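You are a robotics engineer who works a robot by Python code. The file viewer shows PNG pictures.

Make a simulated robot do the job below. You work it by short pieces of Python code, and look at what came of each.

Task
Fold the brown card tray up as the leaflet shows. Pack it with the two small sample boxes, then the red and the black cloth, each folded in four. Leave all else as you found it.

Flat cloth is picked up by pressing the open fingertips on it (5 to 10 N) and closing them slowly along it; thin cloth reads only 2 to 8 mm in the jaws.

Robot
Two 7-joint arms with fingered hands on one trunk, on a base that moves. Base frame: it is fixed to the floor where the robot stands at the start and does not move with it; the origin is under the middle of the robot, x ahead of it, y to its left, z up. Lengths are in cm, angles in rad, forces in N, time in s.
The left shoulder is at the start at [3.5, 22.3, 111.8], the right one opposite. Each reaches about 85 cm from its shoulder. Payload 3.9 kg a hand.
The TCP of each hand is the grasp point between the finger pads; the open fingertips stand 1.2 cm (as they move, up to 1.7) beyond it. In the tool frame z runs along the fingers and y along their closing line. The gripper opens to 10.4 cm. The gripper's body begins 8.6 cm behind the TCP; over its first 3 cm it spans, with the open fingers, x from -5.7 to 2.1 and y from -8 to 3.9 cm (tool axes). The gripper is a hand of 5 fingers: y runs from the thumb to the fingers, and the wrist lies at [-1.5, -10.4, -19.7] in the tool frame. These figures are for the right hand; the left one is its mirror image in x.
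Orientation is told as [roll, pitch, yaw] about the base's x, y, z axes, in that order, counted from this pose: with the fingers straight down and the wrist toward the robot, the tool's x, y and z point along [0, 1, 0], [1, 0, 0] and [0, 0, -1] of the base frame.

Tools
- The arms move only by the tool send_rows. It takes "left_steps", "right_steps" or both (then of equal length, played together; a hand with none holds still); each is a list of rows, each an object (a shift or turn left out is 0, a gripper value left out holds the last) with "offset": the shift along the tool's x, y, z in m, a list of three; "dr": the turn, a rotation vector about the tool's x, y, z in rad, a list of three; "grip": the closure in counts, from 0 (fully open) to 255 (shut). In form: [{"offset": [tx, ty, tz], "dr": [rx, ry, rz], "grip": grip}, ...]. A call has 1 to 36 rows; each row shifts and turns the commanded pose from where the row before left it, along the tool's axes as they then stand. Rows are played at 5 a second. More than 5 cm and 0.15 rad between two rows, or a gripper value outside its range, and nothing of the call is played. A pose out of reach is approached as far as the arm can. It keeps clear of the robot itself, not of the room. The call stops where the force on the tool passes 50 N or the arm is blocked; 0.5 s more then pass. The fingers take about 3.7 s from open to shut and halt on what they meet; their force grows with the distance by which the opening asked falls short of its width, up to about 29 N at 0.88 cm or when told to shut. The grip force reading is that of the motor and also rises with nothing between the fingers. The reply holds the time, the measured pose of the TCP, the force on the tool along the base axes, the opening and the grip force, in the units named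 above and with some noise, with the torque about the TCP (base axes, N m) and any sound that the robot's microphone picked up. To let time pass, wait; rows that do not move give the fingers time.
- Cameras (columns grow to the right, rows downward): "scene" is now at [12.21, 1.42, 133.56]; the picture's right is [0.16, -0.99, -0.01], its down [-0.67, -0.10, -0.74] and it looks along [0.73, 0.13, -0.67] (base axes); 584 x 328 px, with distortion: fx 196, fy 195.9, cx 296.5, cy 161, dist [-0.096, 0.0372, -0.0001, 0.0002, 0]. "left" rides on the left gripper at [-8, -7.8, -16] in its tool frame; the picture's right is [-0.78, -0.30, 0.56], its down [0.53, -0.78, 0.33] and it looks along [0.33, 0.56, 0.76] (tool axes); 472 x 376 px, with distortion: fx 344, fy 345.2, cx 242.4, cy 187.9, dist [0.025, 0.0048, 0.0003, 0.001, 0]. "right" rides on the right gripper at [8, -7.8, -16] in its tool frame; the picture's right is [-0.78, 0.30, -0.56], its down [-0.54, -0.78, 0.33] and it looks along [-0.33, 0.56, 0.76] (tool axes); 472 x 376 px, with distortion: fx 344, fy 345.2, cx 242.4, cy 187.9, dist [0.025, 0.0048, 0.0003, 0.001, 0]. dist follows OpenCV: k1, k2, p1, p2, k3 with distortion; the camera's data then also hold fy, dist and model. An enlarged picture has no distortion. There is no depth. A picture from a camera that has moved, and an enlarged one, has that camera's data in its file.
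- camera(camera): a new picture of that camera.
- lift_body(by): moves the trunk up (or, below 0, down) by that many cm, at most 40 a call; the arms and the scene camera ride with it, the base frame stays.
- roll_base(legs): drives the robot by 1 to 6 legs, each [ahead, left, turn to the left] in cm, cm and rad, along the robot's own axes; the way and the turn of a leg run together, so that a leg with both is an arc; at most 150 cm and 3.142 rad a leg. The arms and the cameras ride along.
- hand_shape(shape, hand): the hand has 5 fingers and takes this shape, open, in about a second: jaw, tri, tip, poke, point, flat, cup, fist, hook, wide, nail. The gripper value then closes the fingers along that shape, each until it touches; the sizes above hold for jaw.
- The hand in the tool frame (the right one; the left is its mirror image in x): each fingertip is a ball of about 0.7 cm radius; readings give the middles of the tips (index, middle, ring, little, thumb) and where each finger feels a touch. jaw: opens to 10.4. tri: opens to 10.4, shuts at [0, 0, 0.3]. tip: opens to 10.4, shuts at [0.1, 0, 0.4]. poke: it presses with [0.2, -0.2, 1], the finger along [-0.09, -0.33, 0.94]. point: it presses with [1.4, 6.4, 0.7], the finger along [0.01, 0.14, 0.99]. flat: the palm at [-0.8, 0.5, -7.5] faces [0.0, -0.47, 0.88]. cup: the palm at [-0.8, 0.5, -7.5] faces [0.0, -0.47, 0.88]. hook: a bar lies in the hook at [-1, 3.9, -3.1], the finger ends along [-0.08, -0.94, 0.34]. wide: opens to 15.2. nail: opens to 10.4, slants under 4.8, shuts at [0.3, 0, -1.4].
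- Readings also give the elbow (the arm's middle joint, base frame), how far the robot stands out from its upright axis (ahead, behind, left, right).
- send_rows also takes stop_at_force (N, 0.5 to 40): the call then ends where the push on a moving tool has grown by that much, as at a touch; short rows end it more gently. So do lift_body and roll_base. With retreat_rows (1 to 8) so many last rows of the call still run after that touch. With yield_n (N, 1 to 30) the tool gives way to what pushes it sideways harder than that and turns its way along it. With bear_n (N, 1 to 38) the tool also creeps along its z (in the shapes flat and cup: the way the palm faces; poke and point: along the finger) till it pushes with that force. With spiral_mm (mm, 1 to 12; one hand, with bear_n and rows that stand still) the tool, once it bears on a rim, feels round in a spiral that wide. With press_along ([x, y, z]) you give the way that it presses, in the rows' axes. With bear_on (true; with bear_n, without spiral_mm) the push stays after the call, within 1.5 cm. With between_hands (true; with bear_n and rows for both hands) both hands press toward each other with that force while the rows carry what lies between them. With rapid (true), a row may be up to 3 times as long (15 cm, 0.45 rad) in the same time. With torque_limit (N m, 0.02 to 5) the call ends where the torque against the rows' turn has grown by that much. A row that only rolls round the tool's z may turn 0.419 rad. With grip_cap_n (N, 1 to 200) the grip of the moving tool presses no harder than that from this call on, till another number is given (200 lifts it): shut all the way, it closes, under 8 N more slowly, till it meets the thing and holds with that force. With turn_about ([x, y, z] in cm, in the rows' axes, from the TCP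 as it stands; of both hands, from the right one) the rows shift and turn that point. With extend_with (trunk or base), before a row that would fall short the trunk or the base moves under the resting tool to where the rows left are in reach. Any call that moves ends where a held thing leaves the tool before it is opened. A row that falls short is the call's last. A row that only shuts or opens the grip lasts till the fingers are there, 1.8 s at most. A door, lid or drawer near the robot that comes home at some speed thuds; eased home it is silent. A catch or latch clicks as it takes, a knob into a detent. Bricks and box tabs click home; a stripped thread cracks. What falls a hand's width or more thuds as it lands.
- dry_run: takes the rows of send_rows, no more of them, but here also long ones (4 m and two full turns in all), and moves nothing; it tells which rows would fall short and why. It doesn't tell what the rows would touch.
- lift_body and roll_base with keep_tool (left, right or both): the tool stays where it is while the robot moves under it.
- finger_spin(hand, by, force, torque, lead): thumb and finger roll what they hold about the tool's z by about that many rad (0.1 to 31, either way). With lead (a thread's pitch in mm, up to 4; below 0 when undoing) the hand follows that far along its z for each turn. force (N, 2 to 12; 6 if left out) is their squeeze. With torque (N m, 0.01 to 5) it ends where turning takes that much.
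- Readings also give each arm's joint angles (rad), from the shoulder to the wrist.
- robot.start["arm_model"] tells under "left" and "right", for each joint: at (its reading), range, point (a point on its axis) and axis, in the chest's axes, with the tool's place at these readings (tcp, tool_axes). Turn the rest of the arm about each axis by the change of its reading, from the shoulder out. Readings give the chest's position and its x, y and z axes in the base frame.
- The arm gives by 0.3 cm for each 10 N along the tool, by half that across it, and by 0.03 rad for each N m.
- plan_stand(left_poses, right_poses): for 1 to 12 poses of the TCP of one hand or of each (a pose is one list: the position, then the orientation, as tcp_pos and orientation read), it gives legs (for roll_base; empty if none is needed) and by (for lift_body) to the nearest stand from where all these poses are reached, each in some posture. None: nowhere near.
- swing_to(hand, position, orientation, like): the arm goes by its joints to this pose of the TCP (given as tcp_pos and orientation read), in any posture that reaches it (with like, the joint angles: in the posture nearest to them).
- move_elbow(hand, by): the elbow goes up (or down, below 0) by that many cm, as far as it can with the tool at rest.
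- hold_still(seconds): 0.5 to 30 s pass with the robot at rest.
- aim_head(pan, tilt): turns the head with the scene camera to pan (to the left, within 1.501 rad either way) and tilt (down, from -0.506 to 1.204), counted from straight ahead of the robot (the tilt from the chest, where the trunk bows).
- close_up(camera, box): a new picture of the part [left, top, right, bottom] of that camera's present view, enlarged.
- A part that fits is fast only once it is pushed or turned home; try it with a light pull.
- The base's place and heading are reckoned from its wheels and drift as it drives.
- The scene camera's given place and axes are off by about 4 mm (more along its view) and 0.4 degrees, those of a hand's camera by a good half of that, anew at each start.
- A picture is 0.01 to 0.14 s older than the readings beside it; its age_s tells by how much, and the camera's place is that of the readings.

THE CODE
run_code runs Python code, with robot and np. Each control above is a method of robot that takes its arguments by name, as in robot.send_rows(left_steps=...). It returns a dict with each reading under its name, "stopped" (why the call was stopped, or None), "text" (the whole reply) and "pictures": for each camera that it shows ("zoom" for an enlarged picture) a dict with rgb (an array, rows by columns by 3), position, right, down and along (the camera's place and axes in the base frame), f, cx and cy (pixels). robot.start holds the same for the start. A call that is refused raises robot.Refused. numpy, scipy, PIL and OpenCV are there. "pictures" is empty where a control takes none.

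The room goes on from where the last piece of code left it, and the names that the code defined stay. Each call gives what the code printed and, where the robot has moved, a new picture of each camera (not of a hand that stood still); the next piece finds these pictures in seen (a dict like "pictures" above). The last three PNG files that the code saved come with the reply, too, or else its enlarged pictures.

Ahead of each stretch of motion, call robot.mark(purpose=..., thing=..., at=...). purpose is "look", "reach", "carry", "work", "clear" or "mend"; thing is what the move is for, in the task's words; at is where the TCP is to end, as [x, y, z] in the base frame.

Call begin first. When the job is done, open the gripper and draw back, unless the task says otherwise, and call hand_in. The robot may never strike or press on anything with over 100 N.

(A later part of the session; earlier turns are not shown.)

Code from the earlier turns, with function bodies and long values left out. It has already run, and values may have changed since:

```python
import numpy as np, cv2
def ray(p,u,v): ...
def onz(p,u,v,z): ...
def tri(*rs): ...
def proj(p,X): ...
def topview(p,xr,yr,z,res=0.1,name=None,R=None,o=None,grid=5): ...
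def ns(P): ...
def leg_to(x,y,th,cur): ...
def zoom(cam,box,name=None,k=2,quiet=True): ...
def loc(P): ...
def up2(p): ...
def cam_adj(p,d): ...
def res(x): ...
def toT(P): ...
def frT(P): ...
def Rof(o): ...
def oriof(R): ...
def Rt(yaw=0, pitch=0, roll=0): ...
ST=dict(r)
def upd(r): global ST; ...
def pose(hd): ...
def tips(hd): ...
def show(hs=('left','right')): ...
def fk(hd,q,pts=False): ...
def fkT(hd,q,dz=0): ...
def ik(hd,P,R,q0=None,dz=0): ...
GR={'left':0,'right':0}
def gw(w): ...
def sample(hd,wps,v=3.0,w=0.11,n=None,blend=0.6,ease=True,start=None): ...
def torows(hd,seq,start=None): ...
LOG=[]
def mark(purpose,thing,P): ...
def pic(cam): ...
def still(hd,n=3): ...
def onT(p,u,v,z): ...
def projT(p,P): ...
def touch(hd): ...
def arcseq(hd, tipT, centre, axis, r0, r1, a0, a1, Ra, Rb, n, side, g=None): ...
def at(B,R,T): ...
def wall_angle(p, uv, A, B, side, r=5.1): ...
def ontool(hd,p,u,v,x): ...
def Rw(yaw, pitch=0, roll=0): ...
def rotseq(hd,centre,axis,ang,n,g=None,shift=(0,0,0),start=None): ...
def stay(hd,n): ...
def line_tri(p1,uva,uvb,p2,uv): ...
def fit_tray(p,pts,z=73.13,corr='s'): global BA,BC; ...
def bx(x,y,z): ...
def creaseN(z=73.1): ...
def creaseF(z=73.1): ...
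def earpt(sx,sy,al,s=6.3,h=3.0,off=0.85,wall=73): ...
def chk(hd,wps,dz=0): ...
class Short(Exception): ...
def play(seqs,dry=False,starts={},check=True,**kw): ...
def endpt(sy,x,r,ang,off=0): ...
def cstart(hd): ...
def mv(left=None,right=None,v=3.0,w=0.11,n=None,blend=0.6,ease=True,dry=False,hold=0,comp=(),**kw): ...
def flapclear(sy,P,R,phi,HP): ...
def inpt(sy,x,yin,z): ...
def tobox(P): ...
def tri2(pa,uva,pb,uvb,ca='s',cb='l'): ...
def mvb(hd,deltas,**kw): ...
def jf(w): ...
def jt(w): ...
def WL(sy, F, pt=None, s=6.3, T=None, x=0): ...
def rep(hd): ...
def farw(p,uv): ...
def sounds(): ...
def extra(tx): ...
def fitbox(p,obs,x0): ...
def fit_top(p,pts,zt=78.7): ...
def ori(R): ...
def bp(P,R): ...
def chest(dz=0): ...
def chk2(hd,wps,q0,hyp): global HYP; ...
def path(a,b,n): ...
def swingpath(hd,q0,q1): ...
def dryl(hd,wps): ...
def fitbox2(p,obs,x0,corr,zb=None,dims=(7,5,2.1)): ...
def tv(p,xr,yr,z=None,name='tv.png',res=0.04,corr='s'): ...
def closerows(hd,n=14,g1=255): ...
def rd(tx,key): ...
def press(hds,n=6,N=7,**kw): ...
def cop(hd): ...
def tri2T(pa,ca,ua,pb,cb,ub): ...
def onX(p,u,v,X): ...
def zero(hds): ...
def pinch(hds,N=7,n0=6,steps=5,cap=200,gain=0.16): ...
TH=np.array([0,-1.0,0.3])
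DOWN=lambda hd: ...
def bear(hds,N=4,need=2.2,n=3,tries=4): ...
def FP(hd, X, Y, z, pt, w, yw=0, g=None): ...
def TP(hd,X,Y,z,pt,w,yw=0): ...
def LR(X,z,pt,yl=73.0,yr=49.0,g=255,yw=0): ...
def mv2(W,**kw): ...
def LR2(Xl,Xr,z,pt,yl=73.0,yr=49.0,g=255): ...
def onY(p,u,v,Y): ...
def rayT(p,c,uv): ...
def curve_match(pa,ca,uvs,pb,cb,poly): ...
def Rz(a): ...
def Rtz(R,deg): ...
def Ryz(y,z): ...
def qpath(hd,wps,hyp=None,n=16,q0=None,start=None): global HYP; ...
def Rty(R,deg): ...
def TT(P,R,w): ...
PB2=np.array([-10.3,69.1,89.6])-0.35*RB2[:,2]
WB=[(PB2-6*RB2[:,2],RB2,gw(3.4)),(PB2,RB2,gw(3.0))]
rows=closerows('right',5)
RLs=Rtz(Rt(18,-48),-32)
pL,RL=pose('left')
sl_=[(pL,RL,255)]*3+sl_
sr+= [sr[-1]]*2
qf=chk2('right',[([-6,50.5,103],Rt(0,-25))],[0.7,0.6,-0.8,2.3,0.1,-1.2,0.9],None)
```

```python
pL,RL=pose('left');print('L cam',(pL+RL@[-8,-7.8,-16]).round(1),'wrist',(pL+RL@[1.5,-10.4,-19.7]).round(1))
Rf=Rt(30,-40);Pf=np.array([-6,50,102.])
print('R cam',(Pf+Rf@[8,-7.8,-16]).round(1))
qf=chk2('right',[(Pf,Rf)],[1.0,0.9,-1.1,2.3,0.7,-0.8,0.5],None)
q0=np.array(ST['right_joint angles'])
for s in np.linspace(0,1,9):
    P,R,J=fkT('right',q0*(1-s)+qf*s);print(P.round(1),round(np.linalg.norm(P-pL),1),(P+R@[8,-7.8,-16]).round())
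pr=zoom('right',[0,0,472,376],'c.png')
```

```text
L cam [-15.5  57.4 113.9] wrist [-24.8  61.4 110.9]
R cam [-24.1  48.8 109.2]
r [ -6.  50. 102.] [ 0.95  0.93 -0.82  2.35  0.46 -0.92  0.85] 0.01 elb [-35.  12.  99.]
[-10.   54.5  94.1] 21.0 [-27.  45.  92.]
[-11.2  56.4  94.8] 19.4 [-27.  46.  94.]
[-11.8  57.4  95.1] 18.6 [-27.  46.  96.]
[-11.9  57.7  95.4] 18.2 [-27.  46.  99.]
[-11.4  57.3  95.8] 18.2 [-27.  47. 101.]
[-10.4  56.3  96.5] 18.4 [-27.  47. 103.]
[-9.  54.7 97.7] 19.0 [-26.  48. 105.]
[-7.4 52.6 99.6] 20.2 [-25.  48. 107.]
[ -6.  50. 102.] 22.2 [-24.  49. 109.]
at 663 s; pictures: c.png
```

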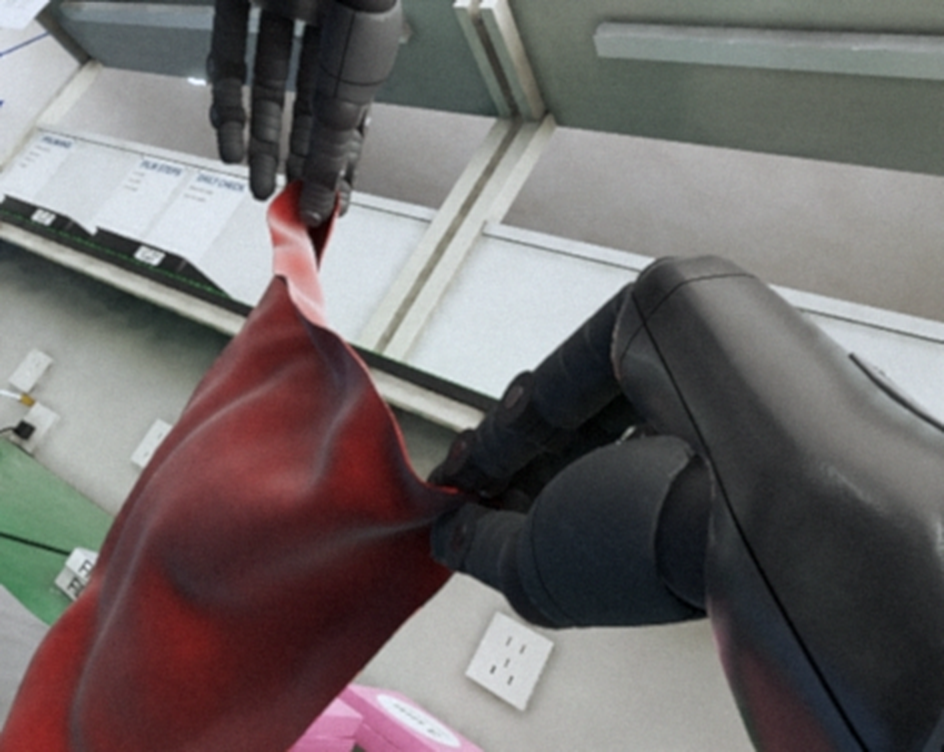

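```python
Pf=np.array([-6,49.2,103.5]);qf=chk2('right',[(Pf,Rf)],qf,None)
b=bp(Pf,Rf)
r=upd(robot.swing_to(hand='right',position=b[:3],orientation=b[3:],like=[float(x) for x in qf]));LOG.append(r['text'])
show()
z=zoom('scene',[220,50,380,175],'a.png')
pr=zoom('right',[0,0,472,376],'c.png')
```

```text
r [ -6.   49.2 103.5] [ 0.99  0.96 -0.8   2.35  0.53 -0.92  0.84] 0.01 elb [-35.  12. 101.]
t 665.8 stopped None
left [ -6.03  71.97 105.03] ypr [ 61.3 -39.4 -30.7] F [ 0.71 -0.1   0.3 ] w 0.0 gf 9.5 q [ 0.78 -0.03 -0.8   2.14 -1.04 -1.98  1.02]
right [ -5.97  49.22 103.51] ypr [ 30.  -39.9   0.3] F [0.11 0.57 1.  ] w 0.0 gf 10.0 q [ 1.16  1.03 -1.    2.35  0.49 -0.86  0.98]
at 667 s; pictures: scene, right, a.png, c.png
```

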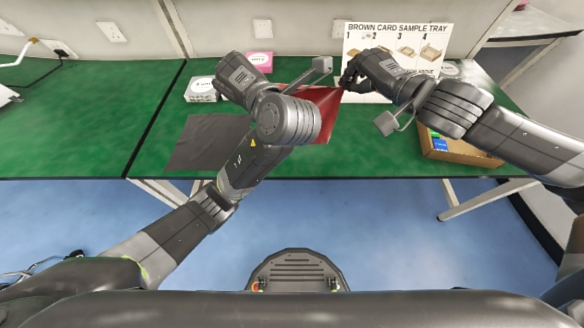

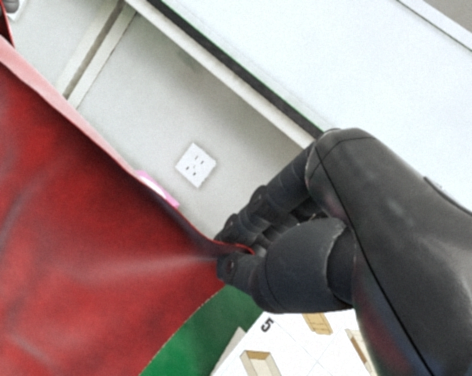

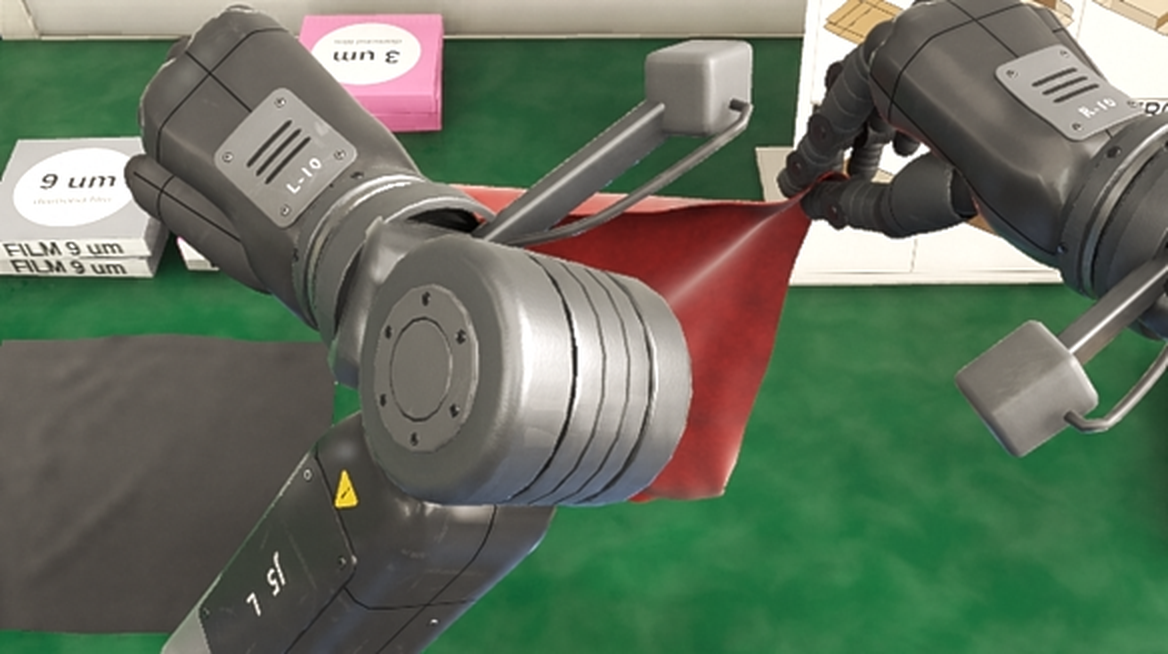

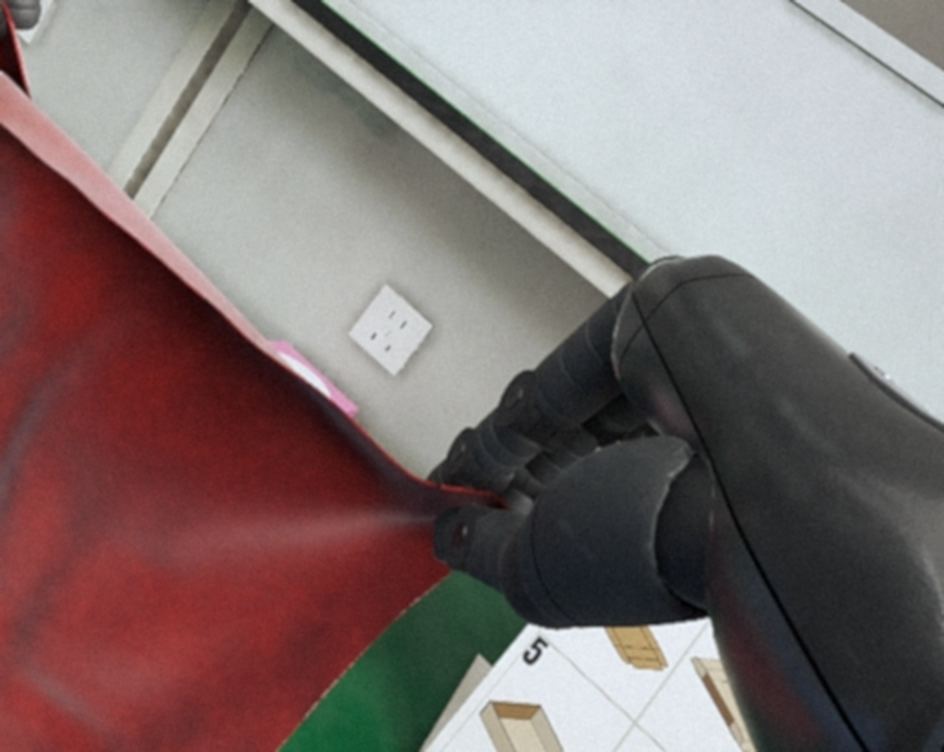

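```python
print(ST['robot x, y, heading'],toT([*ST['robot x, y, heading'][:2],0]))
for bxp in (-60,-62):
    hyp=(bxp,60.5,0,112);d=bxp+55
    print('robot',bxp)
    q=chk2('left',[([-6+d,72,105],RLs),([-16,72,101],RLs),([-16,72.5,95],RLs),([-4,72.5,93],RLs),([5,72.5,85],RLs),([10,72.5,77.5],RLs),([10,72.5,77.5],Rtz(Rt(10,-45),-45))],ST['left_joint angles'],hyp)
    q=chk2('right',[([-6+d,49.2,103.5],Rf),([-16,49.2,100],Rt(30,-45)),([-16,49.2,94],Rt(30,-45)),([-4,49.2,92],Rt(25,-35)),([5,49.2,84],Rt(20,-20)),([10,49.2,76.5],Rt(15,-10))],ST['right_joint angles'],hyp)
```

```text
[42.81, -67.58, 0.73] [-54.58  60.35   0.  ]
robot -60
l [-11  72 105] [ 0.67 -0.17 -0.7   2.13 -1.16 -1.81  0.93] 0.0 elb [-38.  76.  86.]
l [-16  72 101] [ 0.48 -0.13 -0.82  2.25 -1.29 -1.81  0.97] 0.0 elb [-43.  77.  82.]
l [-16.   72.5  95. ] [ 0.34 -0.02 -0.84  2.21 -1.27 -1.74  1.18] 0.0 elb [-47.  81.  80.]
l [-4.  72.5 93. ] [ 0.53 -0.05 -0.67  1.83 -1.08 -1.56  1.34] 0.0 elb [-41.  80.  83.]
l [ 5.  72.5 85. ] [ 0.65 -0.07 -0.63  1.34 -1.06 -1.35  1.67] 0.0 elb [-38.  79.  85.]
l [10.  72.5 77.5] [ 0.79 -0.13 -0.65  0.84 -1.12 -1.2   2.01] 0.0 elb [-34.  77.  88.]
l [10.  72.5 77.5] [ 0.77 -0.12 -0.58  0.92 -1.02 -1.18  2.01] 0.0 elb [-35.  78.  88.]
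r [-11.   49.2 103.5] [ 1.16  1.04 -1.    2.34  0.5  -0.85  0.97] 0.0 elb [-40.  11. 104.]
r [-16.   49.2 100. ] [ 0.67  1.03 -0.7   2.49  0.23 -0.81  0.95] 0.6 elb [-45.  11.  97.]
r [-16.   49.2  94. ] [ 0.43  0.98 -0.68  2.45 -0.   -0.69  0.97] 0.02 elb [-49.  12.  94.]
r [-4.  49.2 92. ] [ 0.81  0.78 -0.84  2.04  0.34 -0.8   0.75] 0.0 elb [-39.  16.  94.]
r [ 5.  49.2 84. ] [ 1.    0.54 -0.96  1.53  0.53 -0.85  0.55] 0.0 elb [-33.  23.  95.]
r [10.  49.2 76.5] [ 1.08  0.32 -1.    1.04  0.62 -0.8   0.42] 0.0 elb [-29.  30.  95.]
robot -62
l [-13  72 105] [ 0.67 -0.17 -0.7   2.13 -1.16 -1.81  0.93] 0.0 elb [-40.  76.  86.]
l [-16  72 101] [ 0.52 -0.12 -0.79  2.2  -1.23 -1.81  1.01] 0.0 elb [-43.  78.  83.]
l [-16.   72.5  95. ] [ 0.39 -0.02 -0.82  2.16 -1.22 -1.74  1.2 ] 0.0 elb [-47.  81.  81.]
l [-4.  72.5 93. ] [ 0.58 -0.05 -0.66  1.76 -1.05 -1.55  1.37] 0.0 elb [-42.  80.  84.]
l [ 5.  72.5 85. ] [ 0.71 -0.07 -0.63  1.25 -1.04 -1.33  1.71] 0.0 elb [-38.  79.  86.]
l [10.  72.5 77.5] [ 0.88 -0.16 -0.66  0.67 -1.11 -1.16  2.09] 0.0 elb [-35.  76.  90.]
l [10.  72.5 77.5] [ 0.85 -0.15 -0.59  0.78 -1.01 -1.14  2.07] 0.0 elb [-35.  77.  89.]
r [-13.   49.2 103.5] [ 1.16  1.04 -1.    2.34  0.5  -0.85  0.97] 0.0 elb [-42.  11. 104.]
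r [-16.   49.2 100. ] [ 0.89  1.09 -0.94  2.45  0.15 -0.77  1.12] 0.02 elb [-46.  10. 101.]
r [-16.   49.2  94. ] [ 0.68  1.05 -0.94  2.38 -0.1  -0.67  1.19] 0.01 elb [-48.  10.  98.]
r [-4.  49.2 92. ] [ 1.03  0.83 -1.09  1.97  0.3  -0.72  0.94] 0.0 elb [-39.  15.  99.]
r [ 5.  49.2 84. ] [ 1.18  0.57 -1.21  1.43  0.6  -0.73  0.68] 0.0 elb [-33.  22.  99.]
r [10.  49.2 76.5] [ 1.21  0.3  -1.23  0.89  0.79 -0.68  0.45] 0.0 elb [-29.  30.  99.]
at 667 s; pictures: none, as the robot has not moved
```

```python
mark('mend','red cloth',[10.5,49.2,76.3])
cur=ST['robot x, y, heading'];tg=frT([-61.7,60.4,0]);upd(robot.roll_base(legs=[leg_to(tg[0],tg[1],0.730,cur)]))
print(toT([*ST['robot x, y, heading'][:2],0]));show()
def LRr(X,z,Rr,Rl=RLs,yl=72.3,yr=49.2,dz=1.3): return ([X,yl,z+dz],Rl,255),([X,yr,z],Rr,255)
W=[LRr(-17,101,Rt(30,-50)),LRr(-17.5,97,Rt(30,-54)),LRr(-17.5,91,Rt(30,-54))]
mv2(W,v=2.2,hold=1)
show()
z=zoom('scene',[220,110,380,230],'a.png')
```

```text
[-61.88  59.78   0.  ]
t 668.5 stopped None
left [-13.17  72.06 105.04] ypr [ 61.2 -39.3 -30.7] F [ 0.32 -0.69  0.3 ] w 0.0 gf 10.1 q [ 0.78 -0.03 -0.8   2.14 -1.04 -1.98  1.02]
right [-13.11  49.29 103.46] ypr [ 30.1 -39.9   0.2] F [0.33 0.51 0.9 ] w 0.0 gf 10.0 q [ 1.16  1.03 -1.    2.35  0.49 -0.86  0.98]
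t 671.6 stopped None
left [-17.55  72.25  92.26] ypr [ 60.8 -39.2 -30.3] F [ 0.46 -0.68  0.2 ] w 0.0 gf 9.8 q [ 0.36  0.07 -0.9   2.16 -1.22 -1.79  1.31]
right [-17.5   49.19  91.01] ypr [ 30.2 -54.1  -0.1] F [0.53 0.74 1.1 ] w 0.0 gf 10.1 q [ 0.34  0.99 -0.81  2.33 -0.67 -0.52  1.48]
at 672 s; pictures: scene, right, left, a.png
```

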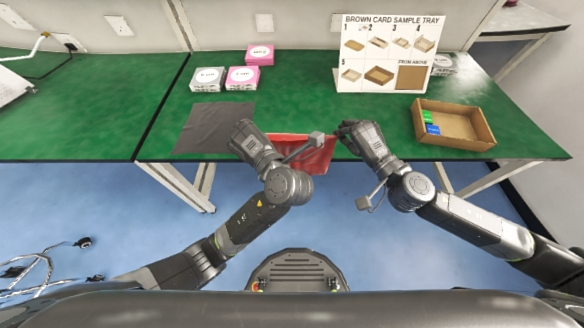

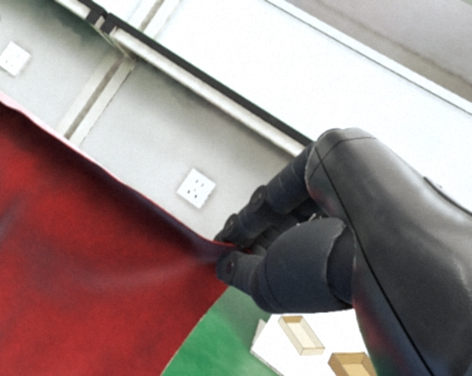

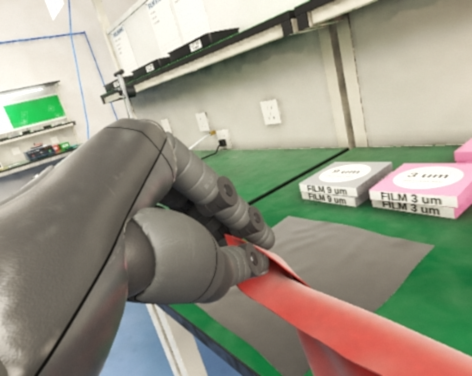

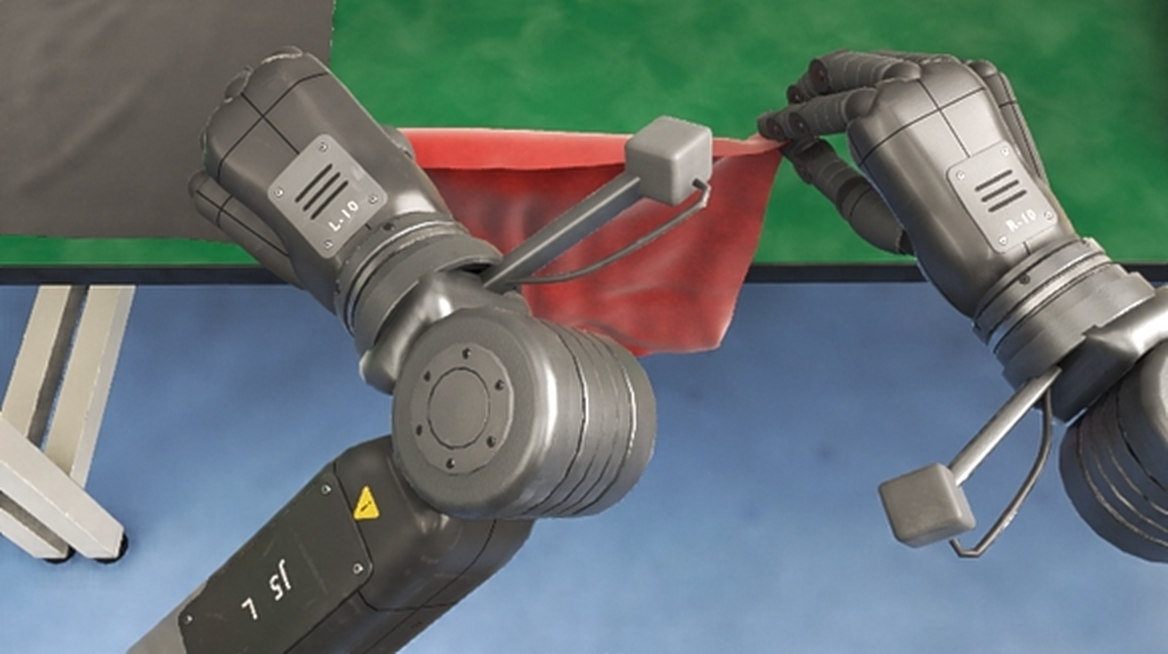

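```python
W=[LRr(-8,88.5,Rt(28,-42)),LRr(1,83.5,Rt(22,-26)),LRr(8.5,77.5,Rt(15,-14),dz=0.8)]
mv2(W,v=2.4,hold=1)
show()
z=zoom('scene',[230,100,360,180],'a.png')
pl=zoom('left',[0,0,472,376],'b.png')
```

```text
t 676.5 stopped None
left [ 8.53 72.3  78.38] ypr [ 61.1 -38.7 -30.5] F [ 0.5  -1.39  0.  ] w 0.0 gf 10.4 q [ 0.88 -0.04 -0.92  0.85 -0.85 -1.31  2.06]
right [ 8.44 49.13 77.51] ypr [ 14.8 -13.9   0. ] F [-0.14  1.34  1.1 ] w 0.0 gf 9.9 q [ 1.26  0.42 -1.43  1.1   0.68 -0.63  0.77]
at 677 s; pictures: scene, right, left, a.png, b.png
```

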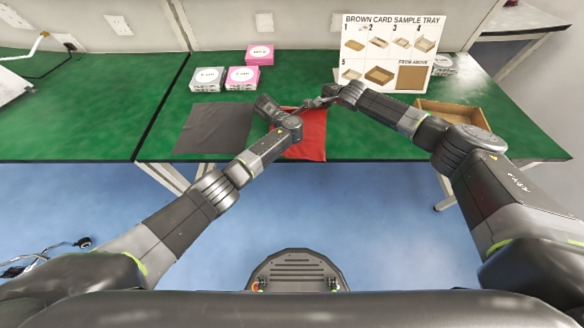

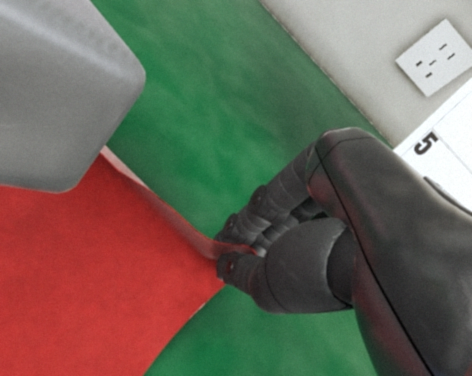

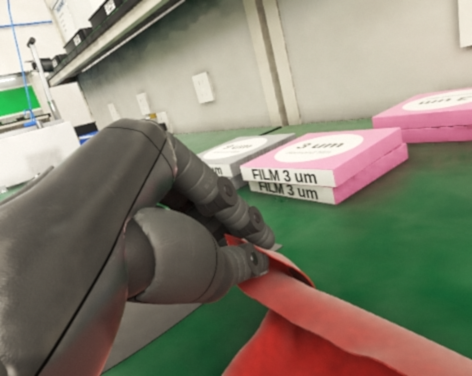

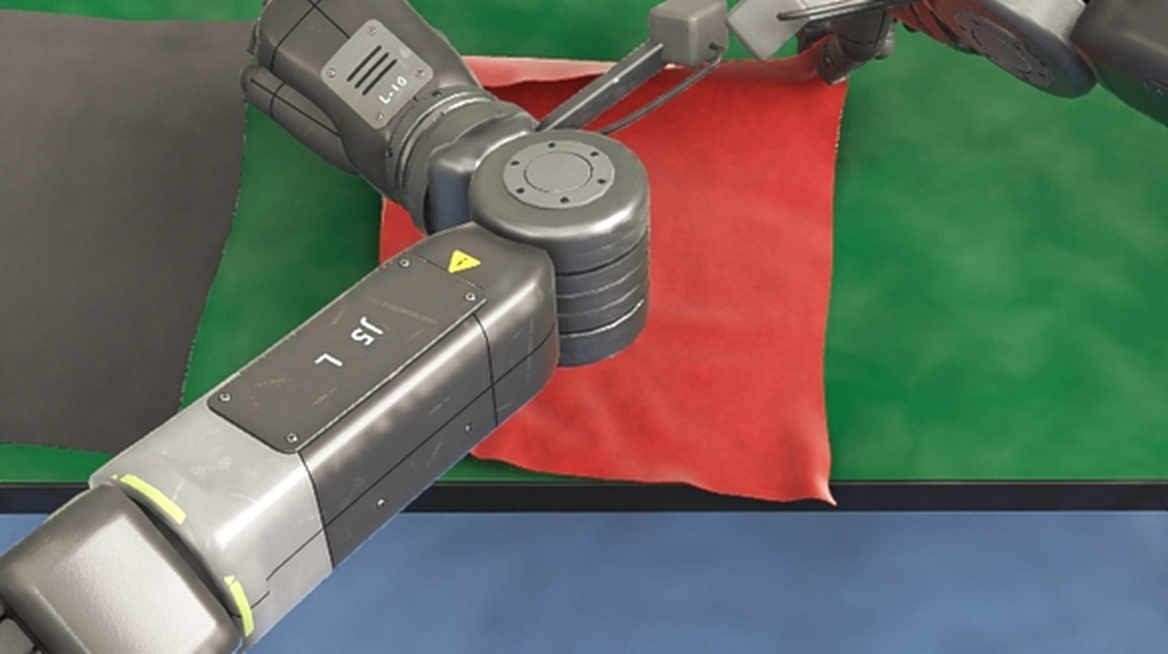

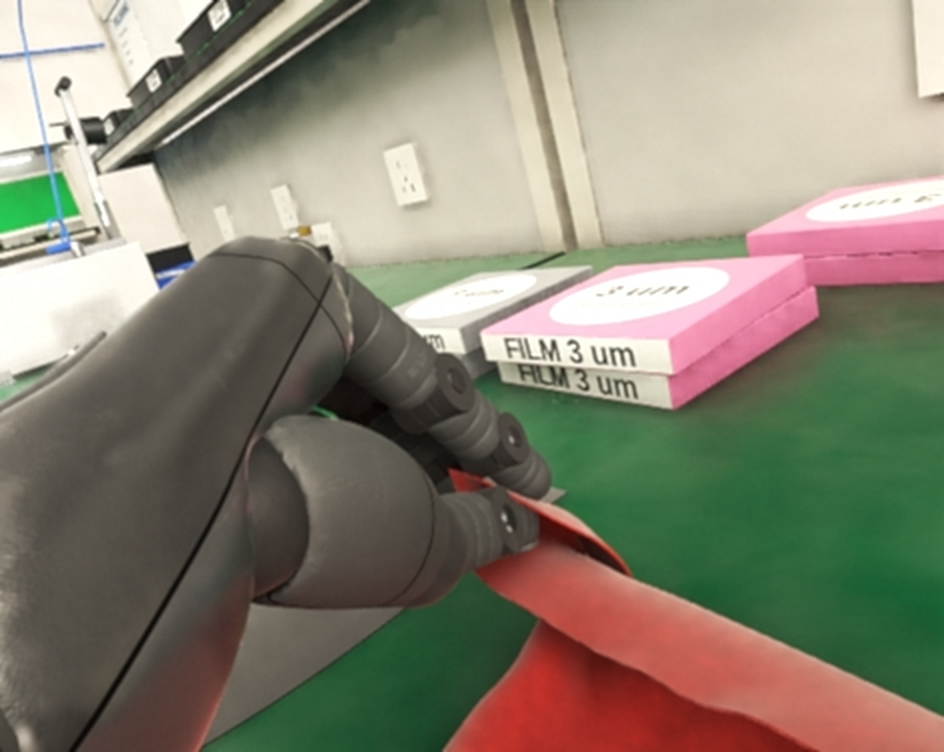

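```python
pL,RL=pose('left');pR,RR=pose('right')
print('cams',(pL+RL@[-8,-7.8,-16]).round(1),(pR+RR@[8,-7.8,-16]).round(1));print(RL.round(2))
for R in [Rtz(Rt(20,-48),-70),Rtz(Rt(20,-50),-85),Rtz(Rt(0,-55),-90),Rtz(Rt(30,-35),-70),Rtz(Rt(0,-60),-100)]:
    P=np.array([9,72,78.5]);print('y',R[:,1].round(2),'z',R[:,2].round(2),'cam',(P+R@[-8,-7.8,-16]).round(),'low',min((P+R@t)[2] for t in ([5.8,2,-8],[4.9,1,-1.2],[5.8,5,-6],[5.8,5,-3])).round(1))
    qpath('left',[(P,R)],n=2)
```

```text
cams [-0.9 57.8 87.4] [-4.6 53.9 91.2]
[[-0.6   0.38  0.7 ]
 [ 0.69  0.68  0.23]
 [-0.4   0.62 -0.67]]
y [-0.11  0.96  0.25] z [ 0.7   0.25 -0.67] cam [ 4. 60. 93.] low 76.1
l [ 9.  72.  78.5] [ 1.23 -0.32 -1.48  0.18  0.06 -1.4   2.75] 0.72 elb [-31.  70.  99.]
y [-0.29  0.96  0.07] z [ 0.72  0.26 -0.64] cam [ 5. 61. 94.] low 75.6
l [ 9.  72.  78.5] [ 1.22 -0.35 -0.93  0.16 -0.36 -1.42  2.89] 1.55 elb [-30.  70. 100.]
y [0. 1. 0.] z [ 0.82  0.   -0.57] cam [ 0. 64. 94.] low 75.2
l [ 9.  72.  78.5] [ 0.88 -0.14 -0.63  0.83 -0.73 -1.33  2.62] 0.0 elb [-34.  77.  91.]
y [-0.23  0.95  0.2 ] z [ 0.5   0.29 -0.82] cam [10. 61. 94.] low 77.0
l [ 9.  72.  78.5] [ 1.32 -0.33 -1.53  0.14  0.39 -1.49  2.61] 3.43 elb [-30.  70. 102.]
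y [-0.09  0.98 -0.15] z [ 0.87  0.   -0.5 ] cam [-0. 66. 94.] low 74.3
l [ 9.  72.  78.5] [ 0.88 -0.16 -0.59  0.82 -0.73 -1.32  2.79] 0.0 elb [-34.  76.  91.]
at 677 s; pictures: none, as the robot has not moved
```

```python
mark('clear','red cloth',[2,46,86])
mv(right=[([9.6,48.8,76.0],Rt(17,-14),255)],left=[([9.3,72.0,79.3],RLs,255)],n=3,ease=False)
mv(right=[([9.6,48.8,76.0],Rt(17,-14),gw(2.8))],left=[([9.3,72.0,79.3],RLs,gw(3.0))],n=4,ease=False)
mv(right=[([9.2,47.5,80],Rt(17,-16),gw(3.2)),([3,44,86],Rt(10,-32),gw(4))],left=[([7.5,73,83],RLs,gw(3.4)),([1,79,87],Rt(-5,-40),gw(4))],w=0.13)
show()
z=zoom('scene',[230,90,360,170],'a.png');tv(z,(-18,22),(40,84))
```

```text
t 681.6 stopped None
left [ 1.02 79.02 87.06] ypr [ -5.1 -40.    0.2] F [ 0.86 -0.09  0.1 ] w 3.87 gf 0.0 q [ 0.98  0.81 -1.2   1.81 -0.2  -0.84  1.41]
right [ 2.87 44.13 86.06] ypr [ 10.  -31.9  -0.3] F [ 0.09 -0.35  0.8 ] w 3.87 gf 0.0 q [ 1.07  0.74 -1.21  1.69  0.1  -0.78  1.18]
at 682 s; pictures: scene, right, left, a.png, tv.png
```

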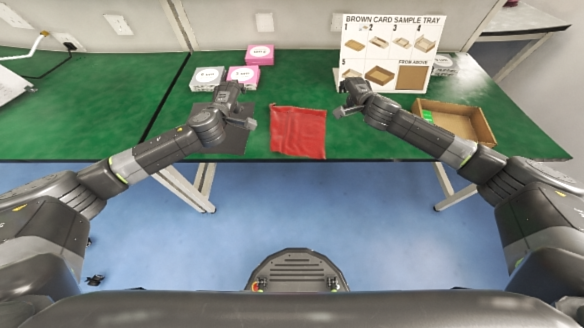

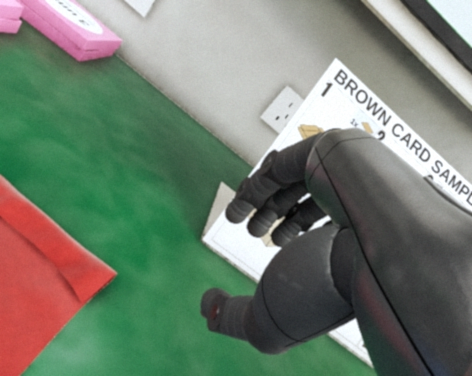

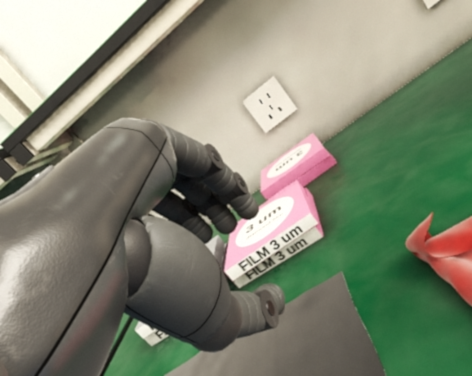

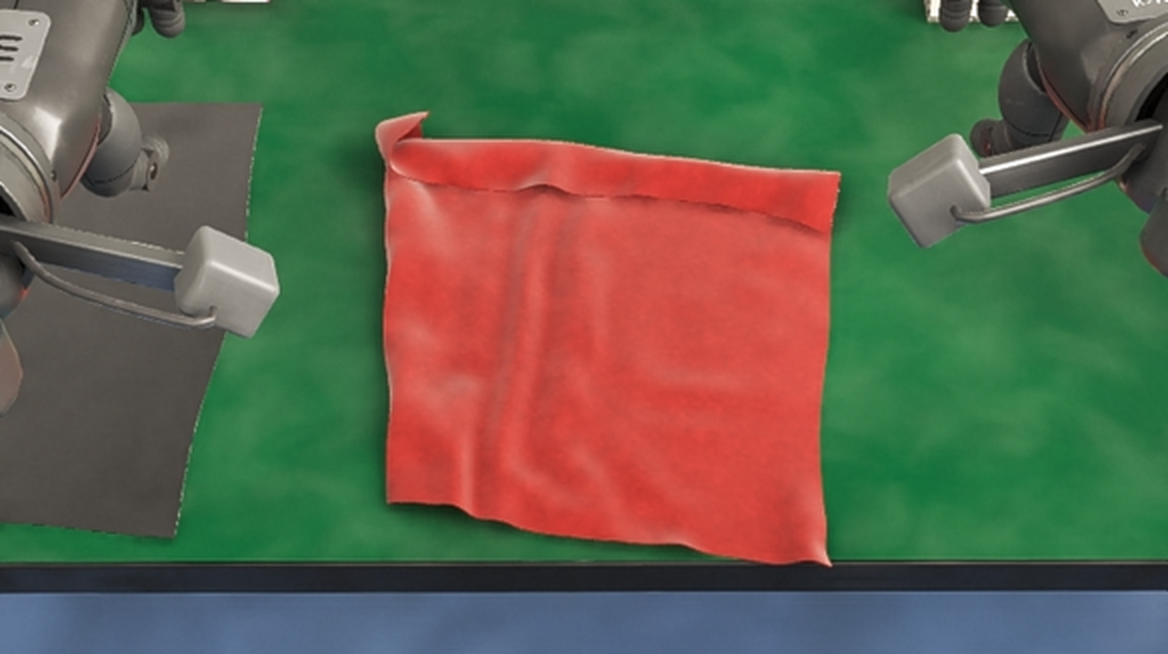

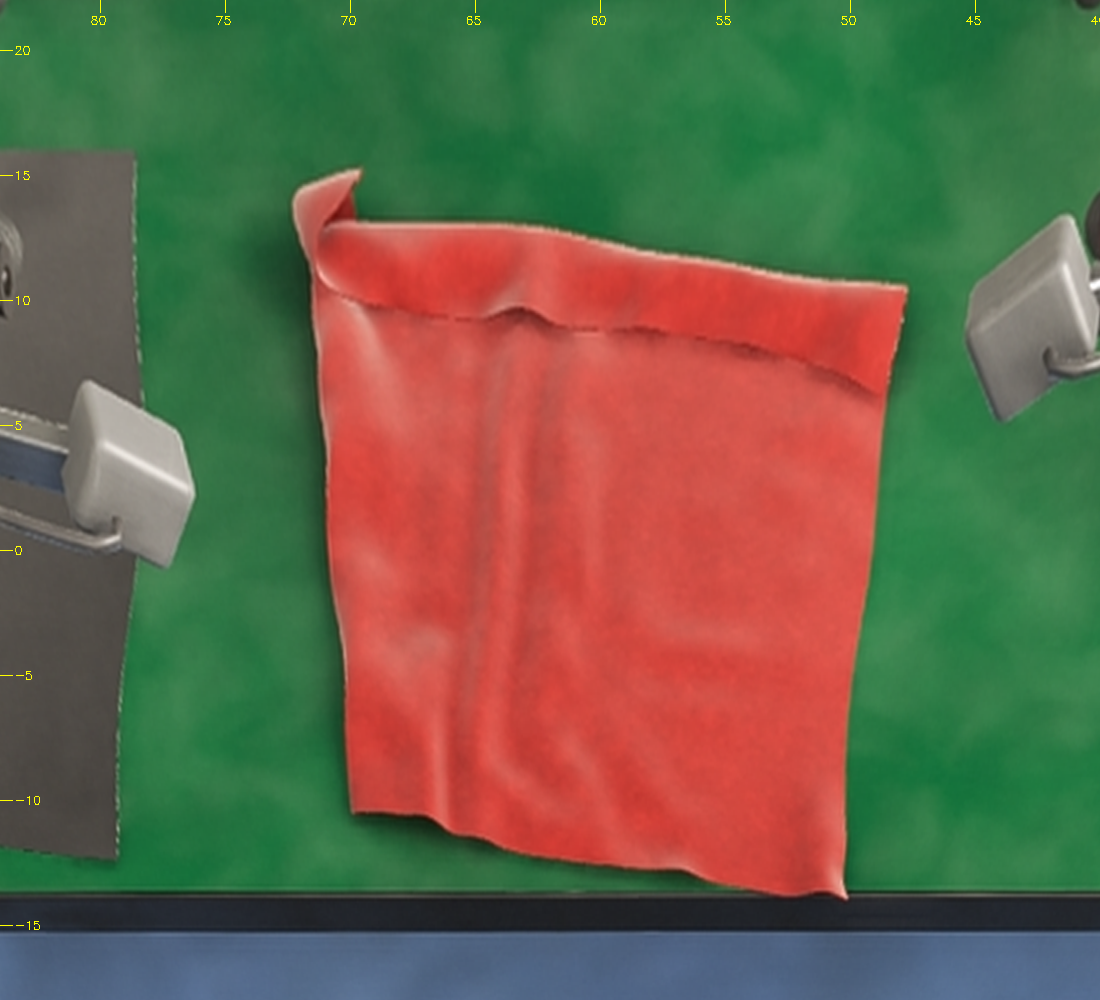

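```python
z=zoom('scene',[262,96,302,119],'a.png')
pl=zoom('left',[370,190,472,320],'b.png')
pr=zoom('right',[0,160,200,376],'c.png')
```

```text
at 682 s; pictures: a.png, b.png, c.png
```

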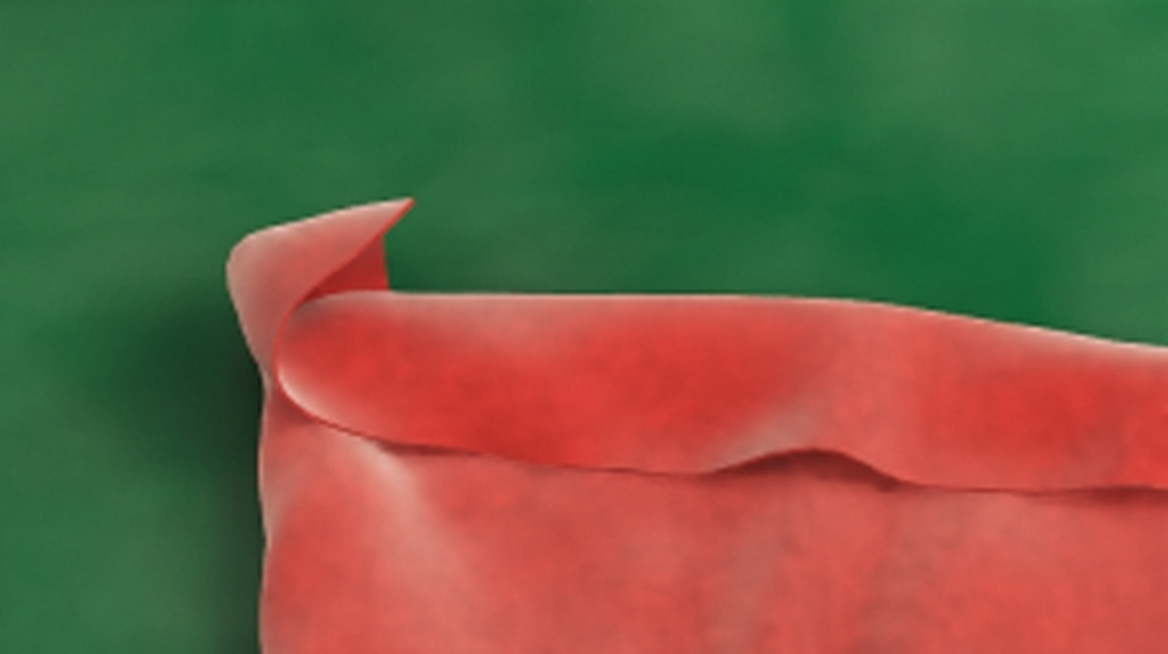

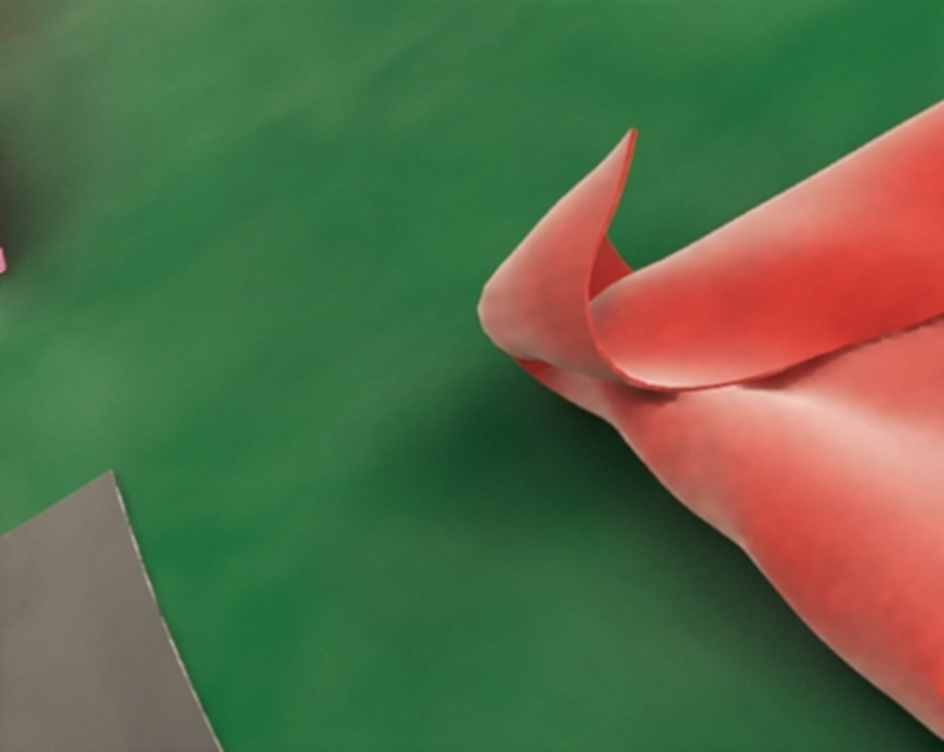

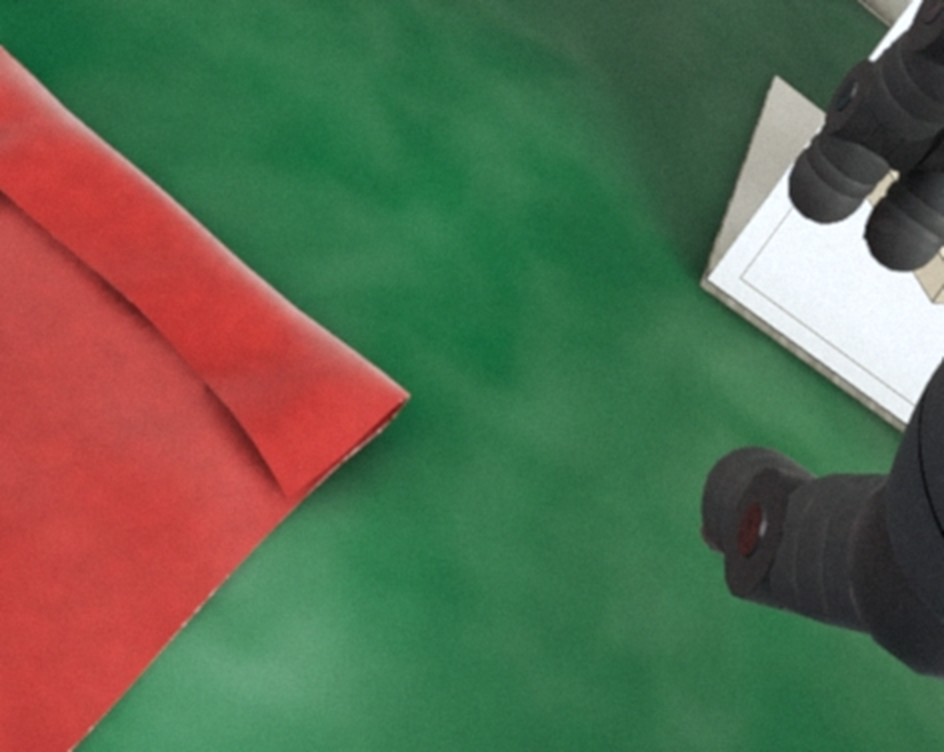

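```python
print(TH)
def THP(X,Y,z,yw,pt=-25): 
    R=Rt(yw,pt);return (at([X,Y,z],R,TH),R,gw(0.6))
C0=np.array([-13.9,50.1]);a0=np.radians(-5.4);C1=np.array([-12.3,72.0]);a1=np.radians(-90)
def cf(C,a,u,v): return C+u*np.array([np.cos(a),np.sin(a)])+v*np.array([-np.sin(a),np.cos(a)])
M_0=cf(C0,a0,12.3,10.5);M_1=cf(C1,a1,12.3,10.5)
def rotpt(s,u,v):
    a=a0+(a1-a0)*s;M=M_0+(M_1-M_0)*s+np.array([3.2,-1.0])*np.sin(np.pi*s)
    return cf(M,a,u-12.3,v-10.5)
for s in np.linspace(0,1,7): print(round(s,2),'L',rotpt(s,7,9).round(1),'R',rotpt(s,17,3.2).round(1),'C',rotpt(s,0,0).round(1),'nl',rotpt(s,1.4,20.3).round(1),'A',rotpt(s,25,24).round(1),'B',rotpt(s,24.5,0).round(1))
l0=rotpt(0,7,9);r0=rotpt(0,17,3.2)
WL=[THP(l0[0]-1,l0[1]+5,81,-38),THP(*l0,76,-45),THP(*l0,74.2,-45)];WR=[THP(r0[0],r0[1]-3,81,40),THP(*r0,76,50),THP(*r0,74.05,50)]
mv(left=WL,right=WR,dry=True)
```

```text
[ 0.  -1.   0.3]
0.0 L [-6.1 58.4] R [ 3.3 51.7] C [-13.9  50.1] nl [-10.6  70.2] A [13.2 71.6] B [10.5 47.8]
0.17 L [-4.8 59.3] R [ 2.7 50.5] C [-14.4  53.2] nl [-6.3 71.8] A [17.2 67.4] B [ 8.7 45. ]
0.33 L [-3.5 60.3] R [ 1.6 49.9] C [-14.3  56.7] nl [-1.9 72.8] A [19.8 62.8] B [ 6.1 43.1]
0.5 L [-2.7 61.5] R [-0.3 50.2] C [-14.1  60.6] nl [ 1.9 73.2] A [20.5 58.2] B [ 2.4 42.5]
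0.67 L [-2.5 62.7] R [-2.9 51.1] C [-13.7  64.6] nl [ 4.8 73. ] A [19.2 53.9] B [-2.1 43. ]
0.83 L [-2.8 63.9] R [-5.9 52.8] C [-13.2  68.5] nl [ 6.8 72.1] A [16.2 50.1] B [-7.2 44.8]
1.0 L [-3.3 65. ] R [-9.1 55. ] C [-12.3  72. ] nl [ 8.  70.6] A [11.7 47. ] B [-12.3  47.5]
every row is in reach
left fingertips at the last pose, as now bent (base frame): [[83.5, -37.5, 75.6], [83.6, -35.8, 75.6], [83.7, -34.1, 75.9], [83.4, -32.7, 77.2], [78.7, -36.6, 73.4]]
right fingertips at the last pose, as now bent (base frame): [[91.1, -32.1, 75.4], [92.8, -32.0, 75.5], [94.4, -32.0, 75.9], [95.9, -32.4, 77.0], [91.9, -36.9, 73.3]]
at 682 s; pictures: scene
```

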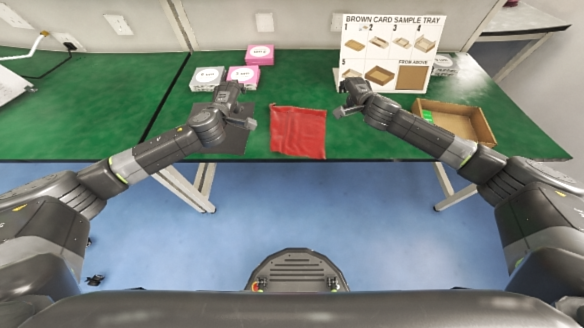

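```python
mark('mend','red cloth',THP(*rotpt(1,17,3.2),73.9,35)[0])
WL=[THP(l0[0]+1,l0[1]+6,81,-20),THP(*l0,76,-25),THP(*l0,74.15,-25)];WR=[THP(r0[0],r0[1]-3,81,50),THP(*r0,76,68),THP(*r0,74.0,68)]
mv(left=WL,right=WR,w=0.13)
zero(['left','right'])
ok=bear(['left','right'],N=3.5)
zl,zr=tips('left')[4][2],tips('right')[4][2]
if ok:
    S=np.linspace(0,1,7)[1:]
    mv(left=[THP(*rotpt(s,7,9),zl,-25-35*s) for s in S],right=[THP(*rotpt(s,17,3.2),zr,68-33*s) for s in S],v=1.4,bear_n=3.5,press_along=DOWN('right'))
show();print(tips('left')[4],tips('right')[4])
z=zoom('scene',[230,90,360,170],'a.png');tv(z,(-18,22),(40,84))
```

```text
bear 1 [3.7 3. ] [[[-4.56, 56.96, 74.73], [-3.9, 58.57, 74.77], [-6.1, 58.32, 74.07]], [[3.46, 53.53, 74.71], [5.06, 53.03, 74.72], [3.32, 51.65, 73.96]]]
t 690.2 stopped None
left [-2.85 64.35 74.71] ypr [-59.9 -25.3  -0.1] F [ 0.95 -0.58  3.1 ] w 0.64 gf 0.1 q [ 1.46  0.5  -2.05  1.25  0.42  0.25  1.03]
right [-8.54 55.35 74.76] ypr [ 34.9 -25.   -0. ] F [0.56 0.03 3.2 ] w 0.55 gf 0.0 q [ 0.86  0.67 -1.27  1.75  0.17 -0.55  0.89]
  > left_touch: [-, -, -, -, [-0.2, -1.35, 1.28]]
  > right_touch: [-, -, -, -, [0.43, -1.46, 1.29]]
[-3.21 65.08 73.98] [-9.25 54.87 74.04]
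at 690 s; pictures: scene, right, left, a.png, tv.png
```

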